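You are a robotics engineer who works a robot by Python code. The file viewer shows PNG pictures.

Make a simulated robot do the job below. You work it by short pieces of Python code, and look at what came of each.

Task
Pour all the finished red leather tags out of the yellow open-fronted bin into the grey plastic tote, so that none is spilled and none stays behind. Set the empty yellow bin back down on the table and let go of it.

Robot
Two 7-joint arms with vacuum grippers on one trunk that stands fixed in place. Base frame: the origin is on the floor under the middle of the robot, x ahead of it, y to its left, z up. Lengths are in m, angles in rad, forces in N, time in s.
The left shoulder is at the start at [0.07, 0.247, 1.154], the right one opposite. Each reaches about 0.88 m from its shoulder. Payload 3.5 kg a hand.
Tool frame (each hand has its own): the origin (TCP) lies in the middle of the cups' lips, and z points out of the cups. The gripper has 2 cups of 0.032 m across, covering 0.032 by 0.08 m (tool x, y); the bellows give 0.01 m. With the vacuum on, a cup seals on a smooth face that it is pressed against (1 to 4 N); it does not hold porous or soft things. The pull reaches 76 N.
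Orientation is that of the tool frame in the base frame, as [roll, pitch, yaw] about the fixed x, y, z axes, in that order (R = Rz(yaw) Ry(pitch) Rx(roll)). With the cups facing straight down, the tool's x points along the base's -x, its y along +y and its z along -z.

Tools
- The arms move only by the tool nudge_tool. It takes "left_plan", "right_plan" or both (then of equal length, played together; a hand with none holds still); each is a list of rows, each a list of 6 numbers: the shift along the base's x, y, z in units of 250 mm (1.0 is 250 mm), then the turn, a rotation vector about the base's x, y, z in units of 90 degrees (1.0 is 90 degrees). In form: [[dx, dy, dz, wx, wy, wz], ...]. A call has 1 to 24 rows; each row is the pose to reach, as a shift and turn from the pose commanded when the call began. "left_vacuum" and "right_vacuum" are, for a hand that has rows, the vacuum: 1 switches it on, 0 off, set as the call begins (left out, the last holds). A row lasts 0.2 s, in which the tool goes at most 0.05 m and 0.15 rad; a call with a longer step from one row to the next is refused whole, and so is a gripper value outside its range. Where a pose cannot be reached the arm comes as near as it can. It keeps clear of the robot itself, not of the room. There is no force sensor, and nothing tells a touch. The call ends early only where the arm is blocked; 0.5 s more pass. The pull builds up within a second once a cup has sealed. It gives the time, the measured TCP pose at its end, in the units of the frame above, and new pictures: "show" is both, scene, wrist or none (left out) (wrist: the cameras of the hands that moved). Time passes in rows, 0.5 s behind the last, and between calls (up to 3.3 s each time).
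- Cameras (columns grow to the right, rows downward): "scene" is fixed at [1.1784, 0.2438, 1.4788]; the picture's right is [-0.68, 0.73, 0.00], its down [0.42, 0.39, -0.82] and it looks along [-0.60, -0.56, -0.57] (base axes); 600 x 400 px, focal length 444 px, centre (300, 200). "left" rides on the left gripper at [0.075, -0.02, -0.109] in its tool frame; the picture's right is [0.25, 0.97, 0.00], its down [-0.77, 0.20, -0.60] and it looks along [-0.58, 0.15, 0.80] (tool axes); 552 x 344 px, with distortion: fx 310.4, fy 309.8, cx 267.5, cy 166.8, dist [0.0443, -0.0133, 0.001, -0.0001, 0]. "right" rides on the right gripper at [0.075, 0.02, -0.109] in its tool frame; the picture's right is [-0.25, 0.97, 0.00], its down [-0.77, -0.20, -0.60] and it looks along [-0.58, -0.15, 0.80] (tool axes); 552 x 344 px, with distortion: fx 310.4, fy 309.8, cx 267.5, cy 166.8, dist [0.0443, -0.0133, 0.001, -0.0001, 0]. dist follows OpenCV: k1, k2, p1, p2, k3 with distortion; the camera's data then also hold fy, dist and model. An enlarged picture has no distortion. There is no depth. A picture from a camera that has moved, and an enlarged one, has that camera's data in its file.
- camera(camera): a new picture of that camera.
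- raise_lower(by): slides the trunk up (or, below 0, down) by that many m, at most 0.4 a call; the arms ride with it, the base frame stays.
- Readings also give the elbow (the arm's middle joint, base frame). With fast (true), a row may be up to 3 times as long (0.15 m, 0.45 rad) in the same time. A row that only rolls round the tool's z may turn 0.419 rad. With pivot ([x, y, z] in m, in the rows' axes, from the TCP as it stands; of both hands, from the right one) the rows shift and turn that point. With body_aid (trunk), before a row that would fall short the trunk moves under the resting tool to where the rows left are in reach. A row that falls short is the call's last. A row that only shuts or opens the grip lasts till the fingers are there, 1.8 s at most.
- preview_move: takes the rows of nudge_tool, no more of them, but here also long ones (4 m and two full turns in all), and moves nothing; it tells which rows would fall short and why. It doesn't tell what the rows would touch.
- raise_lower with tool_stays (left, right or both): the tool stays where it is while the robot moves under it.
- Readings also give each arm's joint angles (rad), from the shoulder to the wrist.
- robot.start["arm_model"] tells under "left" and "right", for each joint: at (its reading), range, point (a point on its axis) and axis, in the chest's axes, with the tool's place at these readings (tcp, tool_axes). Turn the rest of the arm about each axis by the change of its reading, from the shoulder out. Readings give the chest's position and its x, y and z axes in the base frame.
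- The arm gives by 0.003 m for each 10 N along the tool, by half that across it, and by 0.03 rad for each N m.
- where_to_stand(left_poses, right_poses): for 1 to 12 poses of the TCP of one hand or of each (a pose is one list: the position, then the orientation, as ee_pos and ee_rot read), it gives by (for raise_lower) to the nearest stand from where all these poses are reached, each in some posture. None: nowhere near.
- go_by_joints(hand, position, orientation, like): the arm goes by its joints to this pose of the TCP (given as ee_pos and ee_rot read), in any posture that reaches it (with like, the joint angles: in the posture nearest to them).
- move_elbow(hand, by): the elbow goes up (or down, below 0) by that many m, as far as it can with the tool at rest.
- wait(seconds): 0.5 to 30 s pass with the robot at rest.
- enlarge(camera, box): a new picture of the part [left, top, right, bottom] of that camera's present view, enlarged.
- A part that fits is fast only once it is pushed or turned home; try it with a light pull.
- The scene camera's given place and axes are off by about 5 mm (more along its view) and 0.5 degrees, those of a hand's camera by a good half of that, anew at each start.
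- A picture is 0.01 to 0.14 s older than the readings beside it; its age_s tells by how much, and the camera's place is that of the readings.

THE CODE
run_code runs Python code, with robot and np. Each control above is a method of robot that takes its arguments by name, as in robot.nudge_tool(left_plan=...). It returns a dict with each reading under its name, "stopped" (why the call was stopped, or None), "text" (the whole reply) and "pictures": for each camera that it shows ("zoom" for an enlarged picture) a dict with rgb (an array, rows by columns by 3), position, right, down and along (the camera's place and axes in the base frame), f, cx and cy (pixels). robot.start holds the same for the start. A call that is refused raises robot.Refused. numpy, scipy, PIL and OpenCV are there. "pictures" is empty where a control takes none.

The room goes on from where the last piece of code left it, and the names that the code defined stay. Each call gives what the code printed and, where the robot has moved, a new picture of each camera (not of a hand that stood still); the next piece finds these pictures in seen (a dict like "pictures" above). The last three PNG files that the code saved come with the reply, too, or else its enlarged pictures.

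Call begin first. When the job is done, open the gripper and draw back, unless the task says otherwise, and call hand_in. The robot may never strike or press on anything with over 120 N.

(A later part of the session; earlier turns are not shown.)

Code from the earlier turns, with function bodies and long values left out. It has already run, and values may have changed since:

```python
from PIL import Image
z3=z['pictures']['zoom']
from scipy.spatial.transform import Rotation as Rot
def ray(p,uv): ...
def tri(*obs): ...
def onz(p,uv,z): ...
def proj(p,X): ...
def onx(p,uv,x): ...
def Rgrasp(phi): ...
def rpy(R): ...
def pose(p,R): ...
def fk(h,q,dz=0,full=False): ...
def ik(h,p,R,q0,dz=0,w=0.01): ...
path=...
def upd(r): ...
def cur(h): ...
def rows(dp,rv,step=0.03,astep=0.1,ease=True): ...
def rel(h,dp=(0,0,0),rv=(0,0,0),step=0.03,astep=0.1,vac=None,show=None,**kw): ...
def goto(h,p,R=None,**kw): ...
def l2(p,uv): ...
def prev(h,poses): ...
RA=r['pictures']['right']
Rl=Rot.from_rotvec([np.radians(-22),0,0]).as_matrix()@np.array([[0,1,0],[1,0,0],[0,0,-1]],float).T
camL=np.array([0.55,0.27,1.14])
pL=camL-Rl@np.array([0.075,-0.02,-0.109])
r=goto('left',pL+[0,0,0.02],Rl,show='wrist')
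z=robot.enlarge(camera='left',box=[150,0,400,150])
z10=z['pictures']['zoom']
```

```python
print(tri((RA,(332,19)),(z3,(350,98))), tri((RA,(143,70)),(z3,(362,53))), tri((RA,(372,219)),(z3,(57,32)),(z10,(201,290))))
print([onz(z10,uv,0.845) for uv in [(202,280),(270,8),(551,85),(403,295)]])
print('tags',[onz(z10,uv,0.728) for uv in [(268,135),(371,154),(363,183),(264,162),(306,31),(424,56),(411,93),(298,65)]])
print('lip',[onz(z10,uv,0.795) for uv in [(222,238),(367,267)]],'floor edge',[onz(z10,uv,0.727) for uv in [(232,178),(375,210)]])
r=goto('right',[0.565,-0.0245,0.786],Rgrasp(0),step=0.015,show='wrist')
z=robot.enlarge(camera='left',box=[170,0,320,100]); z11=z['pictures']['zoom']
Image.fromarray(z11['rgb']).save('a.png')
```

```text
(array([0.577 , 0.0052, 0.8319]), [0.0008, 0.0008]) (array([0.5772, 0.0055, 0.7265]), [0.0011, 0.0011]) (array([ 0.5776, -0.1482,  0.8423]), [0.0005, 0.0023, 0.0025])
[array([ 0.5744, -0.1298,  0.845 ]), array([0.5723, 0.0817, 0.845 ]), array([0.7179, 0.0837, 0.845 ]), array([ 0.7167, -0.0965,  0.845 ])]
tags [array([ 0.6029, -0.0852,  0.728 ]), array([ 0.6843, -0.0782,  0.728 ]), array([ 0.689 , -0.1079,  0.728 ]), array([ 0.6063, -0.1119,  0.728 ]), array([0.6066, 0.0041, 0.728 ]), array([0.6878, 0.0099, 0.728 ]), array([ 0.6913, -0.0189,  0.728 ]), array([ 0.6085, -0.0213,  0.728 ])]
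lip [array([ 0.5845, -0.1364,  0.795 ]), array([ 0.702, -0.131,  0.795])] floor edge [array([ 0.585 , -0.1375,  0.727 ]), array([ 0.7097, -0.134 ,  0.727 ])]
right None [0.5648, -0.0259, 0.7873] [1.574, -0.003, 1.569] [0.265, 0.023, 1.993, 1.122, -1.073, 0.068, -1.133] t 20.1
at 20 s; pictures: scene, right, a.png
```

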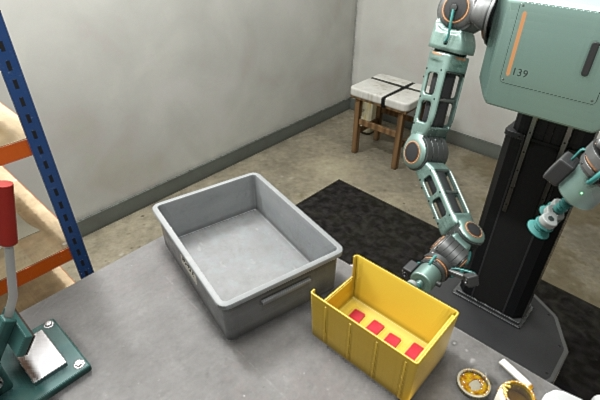

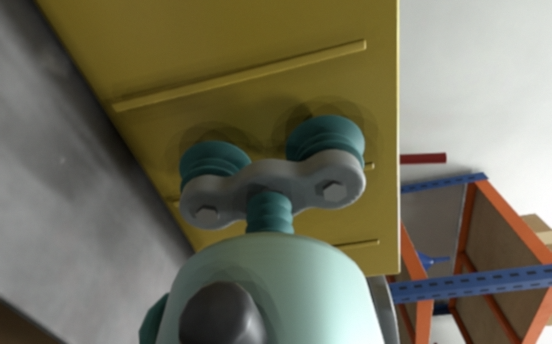

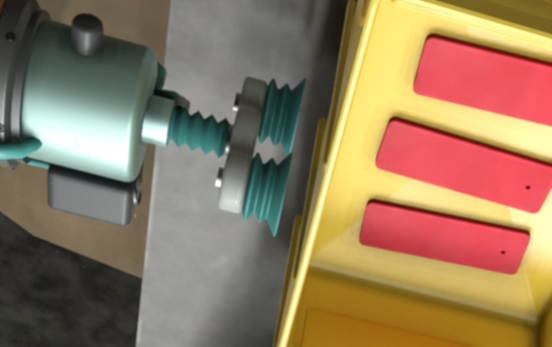

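```python
RB=r['pictures']['right']
print(tri((RA,(332,19)),(RB,(365,44))),tri((RA,(143,70)),(RB,(114,107))),tri((RA,(372,219)),(RB,(400,273))))
r=rel('right',[0.018,0.001,0],step=0.003,vac=1,show='wrist')
print(r['text'])
r=upd(robot.wait(seconds=1.0))
z=robot.enlarge(camera='left',box=[170,0,320,100]); z12=z['pictures']['zoom']
Image.fromarray(z12['rgb']).save('a.png')
```

```text
(array([0.5745, 0.0064, 0.8314]), [0.0003, 0.0003]) (array([0.5726, 0.0077, 0.7289]), [0.0001, 0.0001]) (array([ 0.5754, -0.1456,  0.8425]), [0.0001, 0.0001])
right None [0.5824, -0.0273, 0.7858] [1.568, -0.001, 1.573] [0.305, -0.007, 2.005, 1.037, -1.042, 0.059, -1.094] t 23.3
clock: 23.3
left_ee_pos: [0.5708, 0.1583, 1.089]
left_ee_rot: [3.138, 0.384, 1.568]
left_joint angles: [2.386, 0.195, 0.215, 1.67, -0.127, -0.73, -1.459]
left_elbow: [0.3338, 0.3085, 1.4692]
right_ee_pos: [0.5824, -0.0273, 0.7858]
right_ee_rot: [1.568, -0.001, 1.573]
right_joint angles: [0.305, -0.007, 2.005, 1.037, -1.042, 0.059, -1.094]
right_elbow: [0.1902, -0.2147, 0.8983]
right joints allow a turn about the tool's z of: [1.571, -5.236]
trunk travel left (down, up): [-0.73, 0.11]
chest position: [-0.0086, 0.0005, 1.2391]
chest axes: [[1.0, 0.0, 0.0069], [0.0, 1.0, -0.0006], [-0.0069, 0.0006, 1.0]]
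at 24 s; pictures: scene, right, a.png
```

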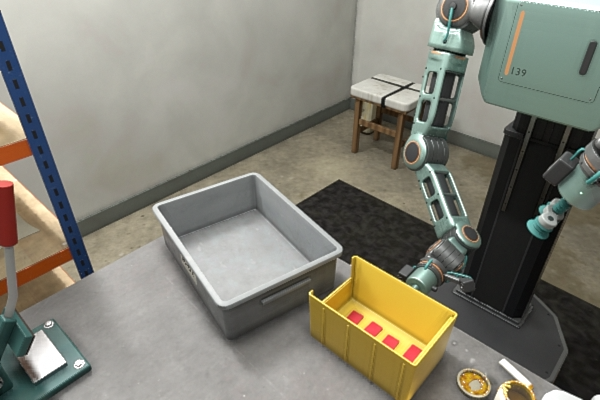

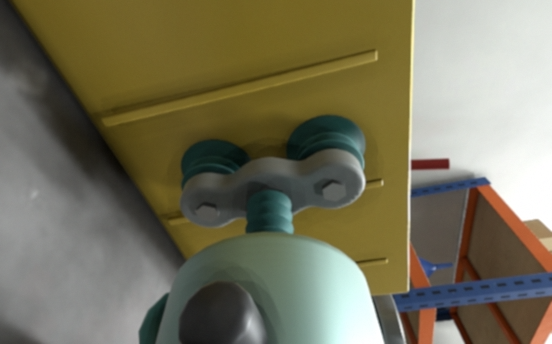

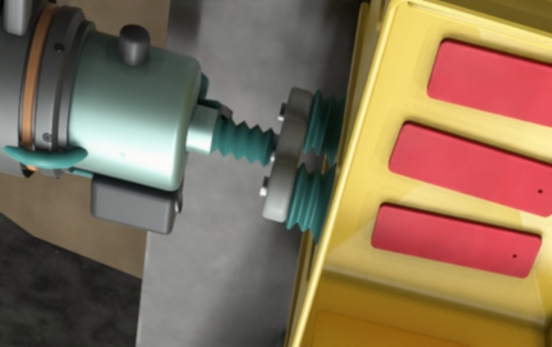

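```python
r=rel('right',[-0.005,0,0.015],step=0.004,show='wrist')
z=robot.enlarge(camera='left',box=[170,0,320,100]); z13=z['pictures']['zoom']
Image.fromarray(z13['rgb']).save('a.png')
z=robot.enlarge(camera='scene',box=[290,220,500,400]); 
Image.fromarray(z['pictures']['zoom']['rgb']).save('b.png')
```

```text
right None [0.5773, -0.0237, 0.8005] [1.572, 0.001, 1.576] [0.304, 0.021, 1.986, 1.124, -1.059, 0.106, -1.143] t 26.0
at 26 s; pictures: scene, right, a.png, b.png
```

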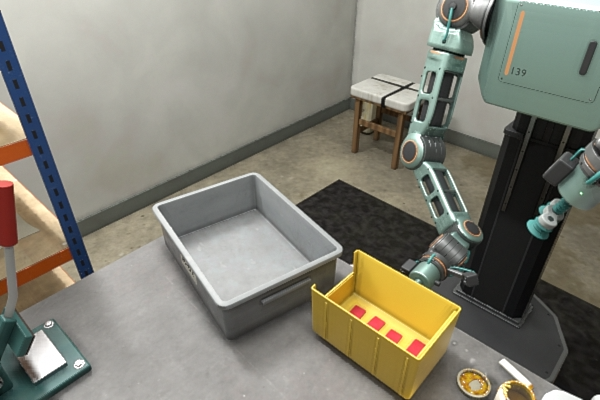

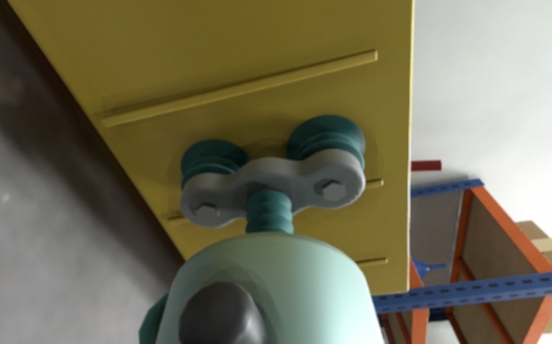

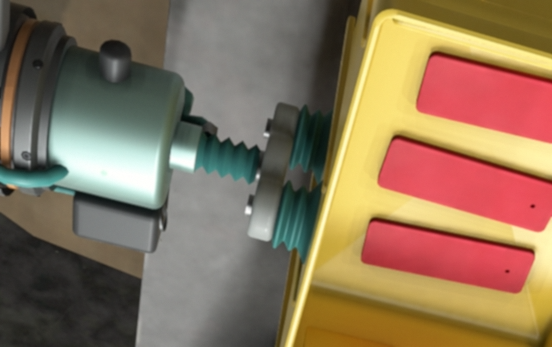

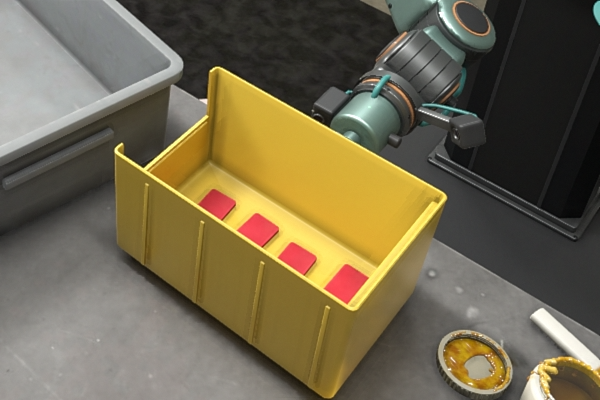

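```python
r=goto('right',[0.577,-0.024,0.955],Rgrasp(0),step=0.015)
r=goto('right',[0.603,-0.255,0.955],Rgrasp(0),step=0.018)
z=robot.enlarge(camera='scene',box=[140,100,440,350]); 
Image.fromarray(z['pictures']['zoom']['rgb']).save('b.png')
L=robot.camera(camera='left')['pictures']['left'];Image.fromarray(L['rgb']).save('a.png')
```

```text
right None [0.5771, -0.0262, 0.9553] [1.567, -0.005, 1.569] [0.368, 0.108, 2.005, 1.681, -1.136, 0.419, -1.555] t 29.0
right None [0.6036, -0.2538, 0.9557] [1.572, 0.0, 1.571] [0.335, 0.707, 2.175, 1.866, -0.819, 0.468, -1.056] t 32.3
at 32 s; pictures: scene, right, b.png, a.png
```

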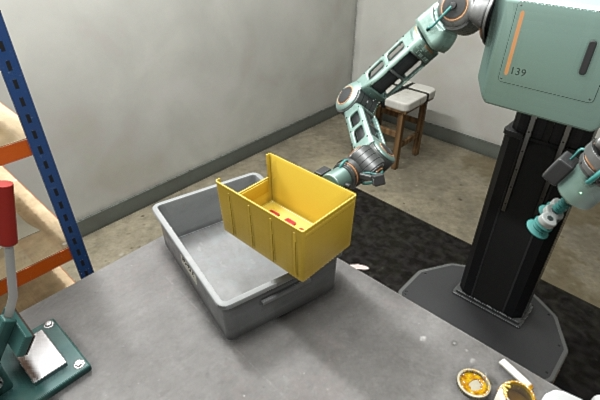

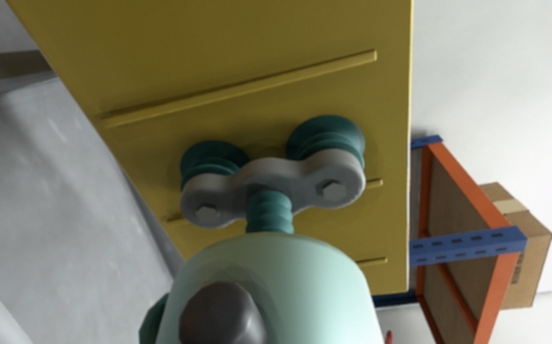

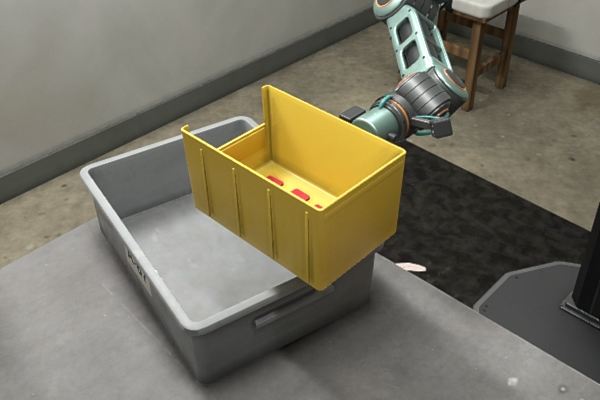

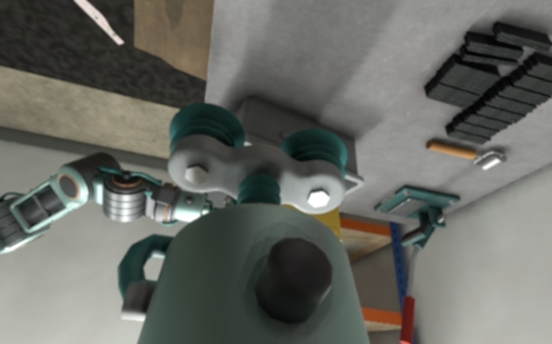

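```python
def pourpose(th):
    t=np.radians(th)
    ly=-0.118*np.cos(t)-0.008*np.sin(t)
    z=np.interp(th,[0,30,70,110,170],[0.955,0.955,0.935,0.925,0.925])
    return np.array([0.603,-0.373-ly,z]),Rgrasp(th)
def follow(h,poses,**kw):
    P,Rc=cur(h);rs=[]
    for p,R in poses:
        rs.append([float(v) for v in np.r_[(np.array(p)-P)/0.25,Rot.from_matrix(R@Rc.T).as_rotvec()/(np.pi/2)]])
    r=upd(robot.nudge_tool(**{h+'_plan':rs},**kw))
    print(h,r['stopped'],r[h+'_ee_pos'],r[h+'_ee_rot'],r[h+'_joint angles'],r[h+'_elbow'],'t',r['clock'])
    return r
prev('right',[pourpose(t) for t in range(10,171,10)])
r=follow('right',[pourpose(t) for t in np.linspace(0,80,25)[1:]])
z=robot.enlarge(camera='scene',box=[140,100,440,350]); 
Image.fromarray(z['pictures']['zoom']['rgb']).save('b.png')
```

```text
every row is in reach
right None [0.6018, -0.3445, 0.9328] [1.58, -1.394, 1.564] [0.318, 0.908, 2.159, 1.773, -0.759, 0.346, 0.614] [0.161, -0.5136, 1.0109] t 37.5
at 37 s; pictures: scene, right, b.png
```

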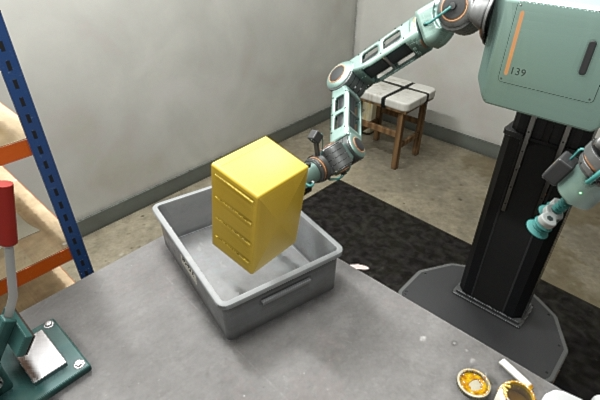

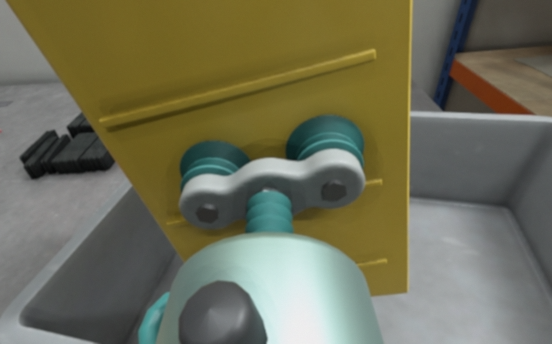

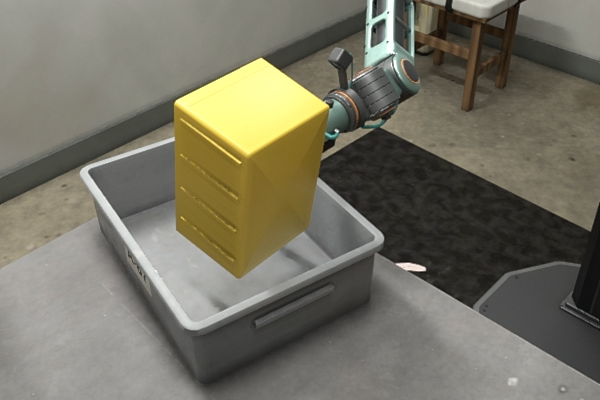

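```python
r=follow('right',[pourpose(t) for t in np.linspace(80,145,25)[1:]])
r=upd(robot.wait(seconds=1.0))
z=robot.enlarge(camera='scene',box=[140,100,440,350]); 
Image.fromarray(z['pictures']['zoom']['rgb']).save('b.png')
```

```text
right None [0.604, -0.4647, 0.9246] [-1.575, -0.616, -1.565] [0.321, 1.091, 2.159, 1.588, -0.688, 0.162, 2.059] [0.1465, -0.5522, 1.0612] t 42.7
at 44 s; pictures: scene, right, b.png
```

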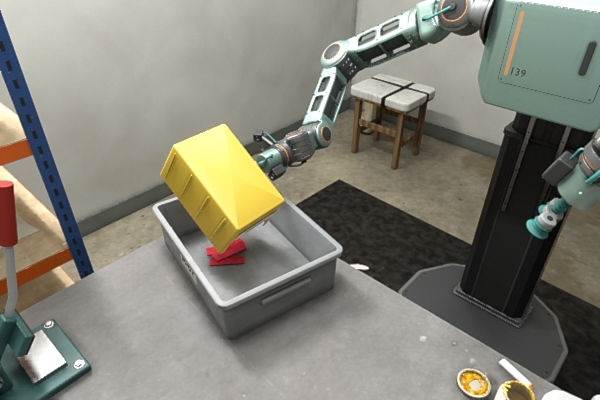

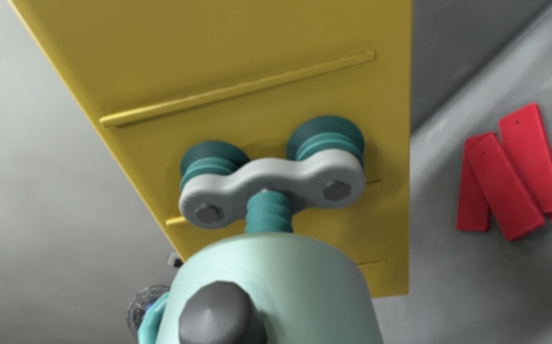

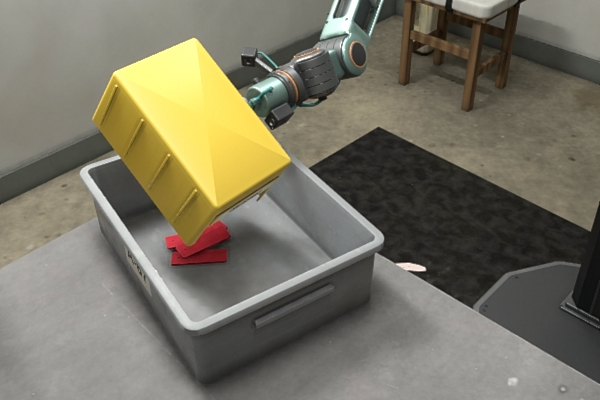

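```python
r=follow('right',[pourpose(t) for t in np.linspace(145,165,8)[1:]])
r=upd(robot.wait(seconds=1.0))
z=robot.enlarge(camera='scene',box=[180,215,280,285]); 
Image.fromarray(z['pictures']['zoom']['rgb']).save('b.png')
z=robot.enlarge(camera='right',box=[352,60,552,300]); 
Image.fromarray(z['pictures']['zoom']['rgb']).save('a.png')
```

```text
right None [0.6036, -0.4854, 0.9264] [-1.569, -0.262, -1.574] [0.325, 1.112, 2.15, 1.546, -0.693, 0.127, 2.459] [0.1425, -0.5554, 1.0668] t 45.4
at 46 s; pictures: scene, right, b.png, a.png
```

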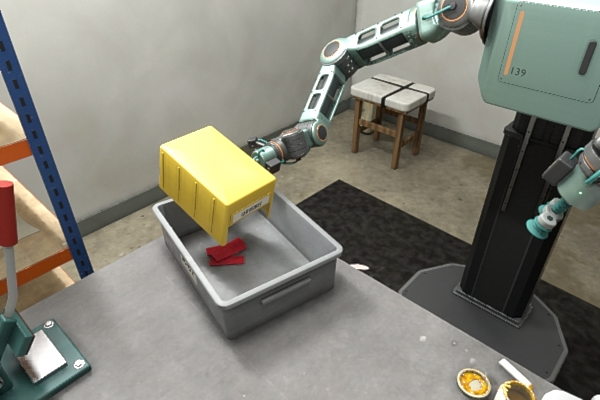

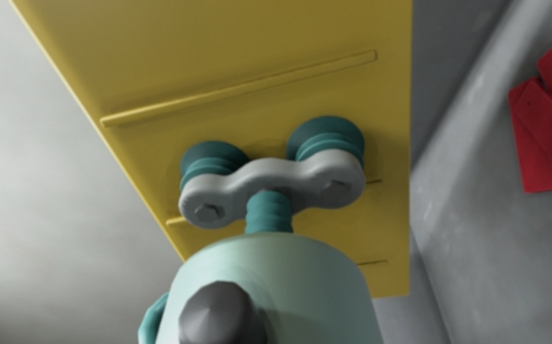

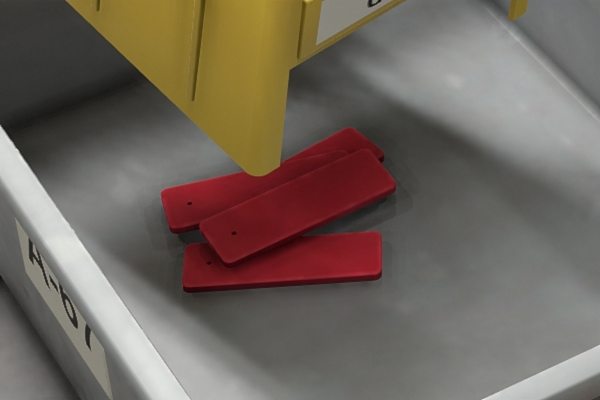

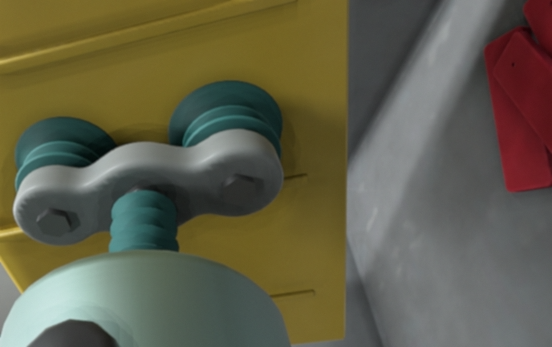

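```python
r=follow('right',[pourpose(t) for t in np.linspace(165,120,12)[1:]])
z=robot.enlarge(camera='right',box=[392,120,552,344]); 
Image.fromarray(z['pictures']['zoom']['rgb']).save('a.png')
r=follow('right',[pourpose(t) for t in np.linspace(120,0,25)[1:]])
z=robot.enlarge(camera='scene',box=[200,140,370,290]); 
Image.fromarray(z['pictures']['zoom']['rgb']).save('b.png')
```

```text
right None [0.6012, -0.4236, 0.9241] [-1.576, -1.047, -1.563] [0.431, 1.073, 1.965, 1.649, -0.796, 0.26, 1.581] [0.1654, -0.5471, 1.061] t 49.0
right None [0.6042, -0.2578, 0.955] [1.569, -0.005, 1.571] [0.658, 0.812, 1.679, 1.834, -1.073, 0.579, -0.895] [0.2377, -0.4843, 1.0231] t 54.2
at 54 s; pictures: scene, right, a.png, b.png
```

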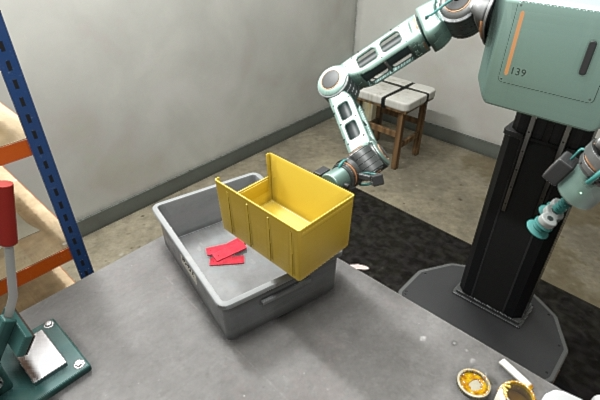

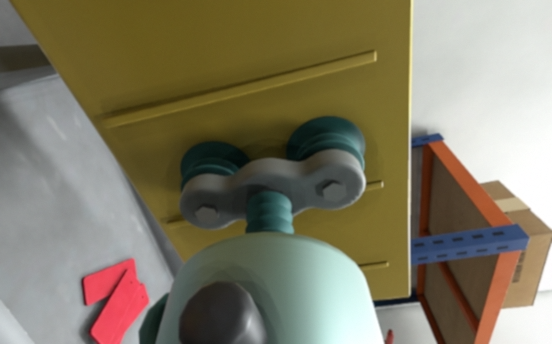

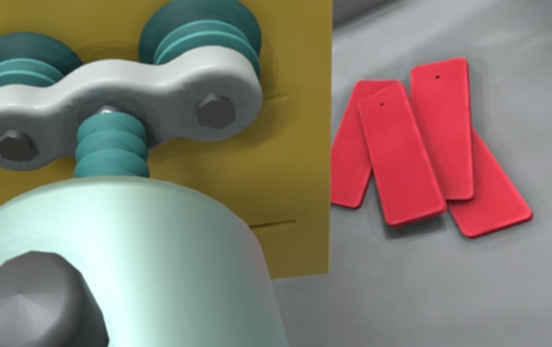

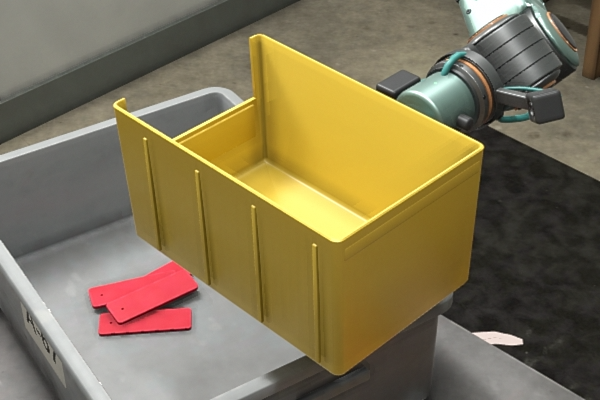

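```python
prev('right',[([0.577,-0.024,0.955],Rgrasp(0)),([0.577,-0.024,0.786],Rgrasp(0)),([0.52,-0.024,0.786],Rgrasp(0))])
r=goto('right',[0.577,-0.023,0.955],Rgrasp(0),step=0.02)
r=goto('right',[0.577,-0.023,0.81],Rgrasp(0),step=0.018)
z=robot.enlarge(camera='left',box=[150,0,420,170]); 
Image.fromarray(z['pictures']['zoom']['rgb']).save('a.png')
z=robot.enlarge(camera='scene',box=[290,220,500,400]); 
Image.fromarray(z['pictures']['zoom']['rgb']).save('b.png')
```

```text
every row is in reach
right None [0.5751, -0.0218, 0.955] [1.571, 0.003, 1.568] [0.447, 0.136, 1.887, 1.66, -1.234, 0.48, -1.517] t 57.4
right None [0.5785, -0.022, 0.8102] [1.571, 0.003, 1.568] [0.367, 0.045, 1.862, 1.134, -1.138, 0.213, -1.1] t 60.1
at 60 s; pictures: scene, right, a.png, b.png
```

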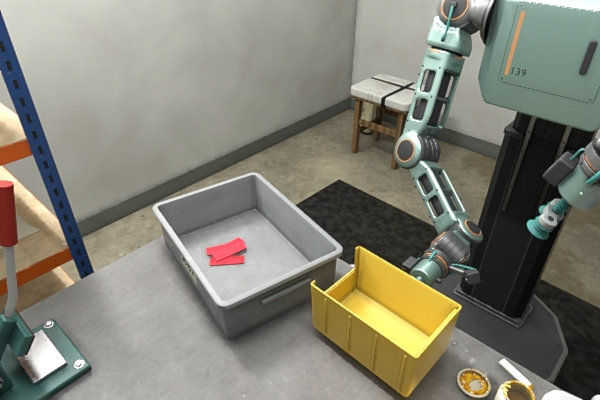

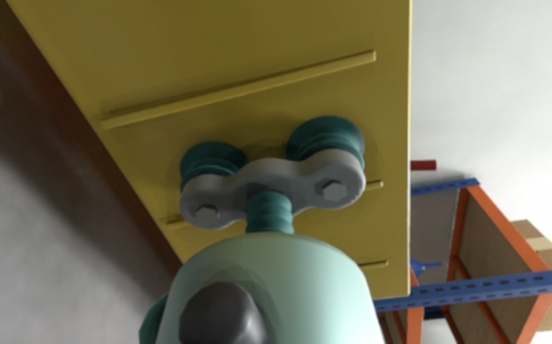

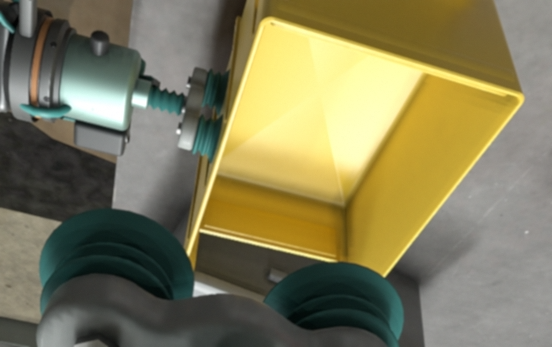

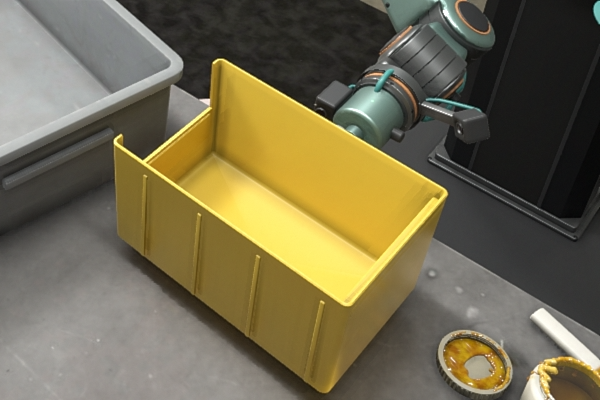

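```python
r=goto('right',[0.576,-0.023,0.7855],Rgrasp(0),step=0.004)
r=rel('right',[0,0,0],vac=0)
r=upd(robot.wait(seconds=1.5))
r=rel('right',[-0.02,0,0],step=0.004)
r=rel('right',[-0.045,0,0.005],step=0.012)
z=robot.enlarge(camera='left',box=[150,0,420,170]); 
Image.fromarray(z['pictures']['zoom']['rgb']).save('a.png')
z=robot.enlarge(camera='scene',box=[290,240,480,400]); 
Image.fromarray(z['pictures']['zoom']['rgb']).save('b.png')
```

```text
right None [0.5748, -0.0246, 0.7881] [1.553, -0.002, 1.578] [0.347, 0.012, 1.881, 1.018, -1.126, 0.126, -1.026] t 62.2
right None [0.5768, -0.026, 0.7856] [1.573, 0.003, 1.576] [0.344, 0.031, 1.878, 1.052, -1.122, 0.148, -1.04] t 63.2
right None [0.5564, -0.0241, 0.7839] [1.573, 0.005, 1.575] [0.316, 0.047, 1.85, 1.105, -1.161, 0.155, -1.07] t 66.5
right None [0.5104, -0.0225, 0.7893] [1.573, 0.005, 1.579] [0.241, 0.089, 1.806, 1.248, -1.243, 0.15, -1.162] t 68.1
at 68 s; pictures: scene, right, a.png, b.png
```

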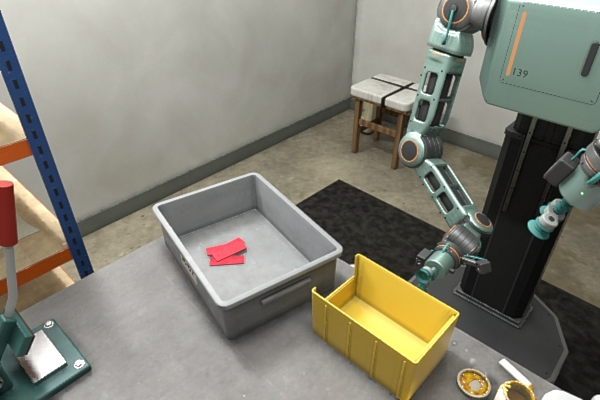

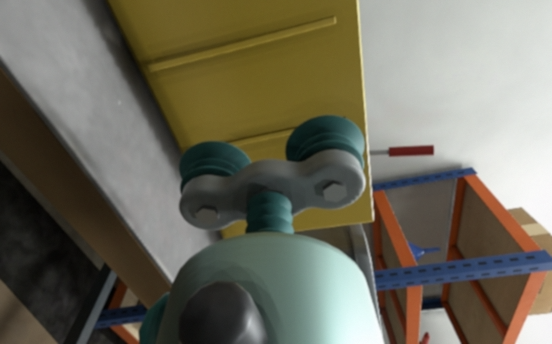

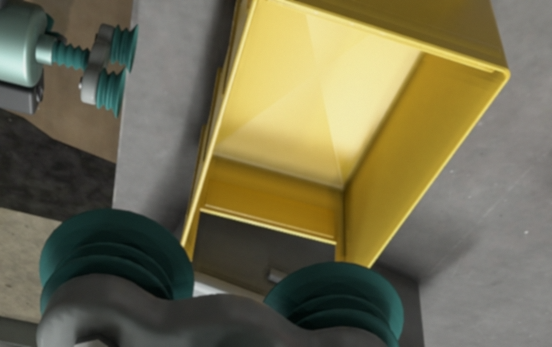

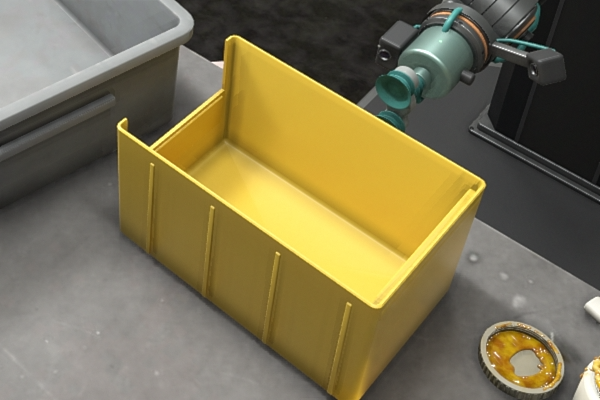

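```python
r=goto('right',[0.50,-0.05,0.95],Rgrasp(0),step=0.025)
r=goto('right',[0.52,-0.20,0.99],Rgrasp(0),step=0.025)
Rd=np.diag([-1.,1,-1])
r=goto('left',[0.56,0.02,1.2],Rd,show='wrist')
z=robot.enlarge(camera='left',box=[0,0,320,170]); 
Image.fromarray(z['pictures']['zoom']['rgb']).save('a.png')
z=robot.enlarge(camera='scene',box=[140,160,360,350]); 
Image.fromarray(z['pictures']['zoom']['rgb']).save('b.png')
```

```text
right None [0.4985, -0.0529, 0.9506] [1.573, 0.0, 1.567] [0.173, 0.195, 1.984, 1.943, -1.213, 0.323, -1.721] t 70.3
right None [0.5211, -0.1974, 0.9909] [1.565, -0.006, 1.569] [0.199, 0.62, 2.126, 2.175, -1.082, 0.501, -1.466] t 73.2
left None [0.5591, 0.0196, 1.1993] [3.141, 0.001, -3.136] [2.489, -0.166, 0.606, 1.368, 0.545, -1.086, 0.099] t 77.4
at 77 s; pictures: scene, right, left, a.png, b.png
```

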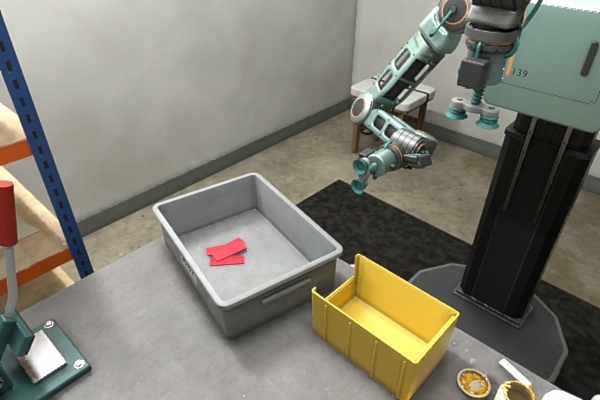

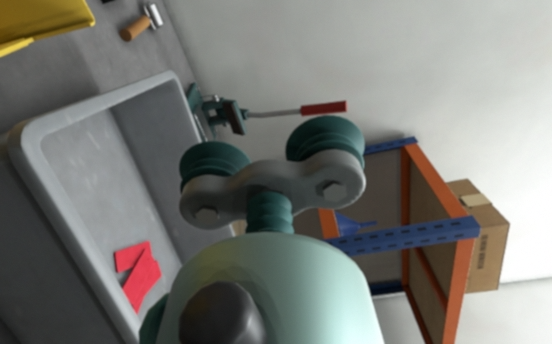

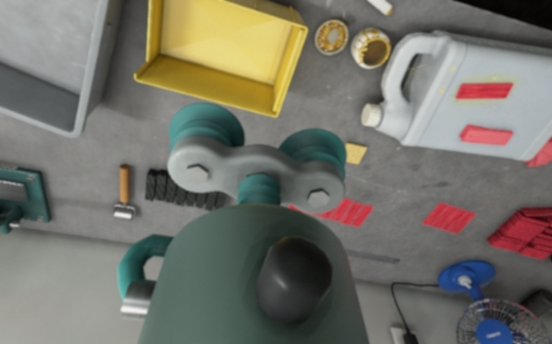

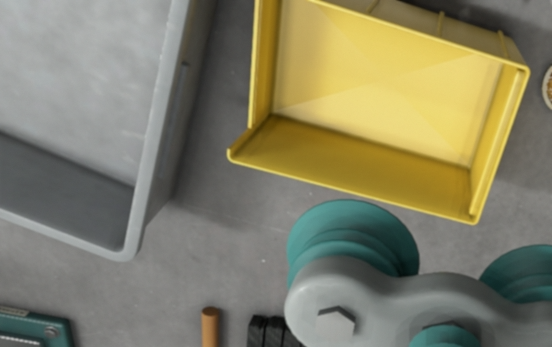

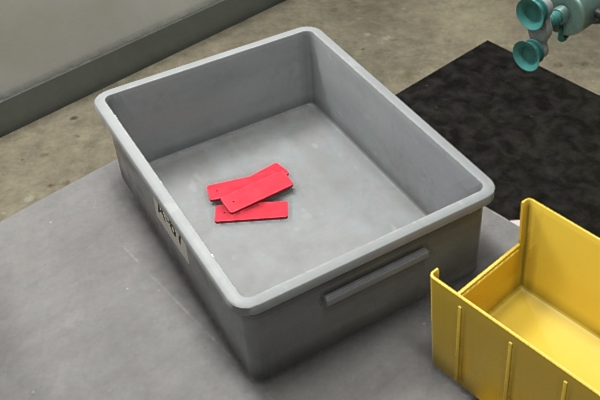

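Request:
hand_in()

```text
Handed in.
```

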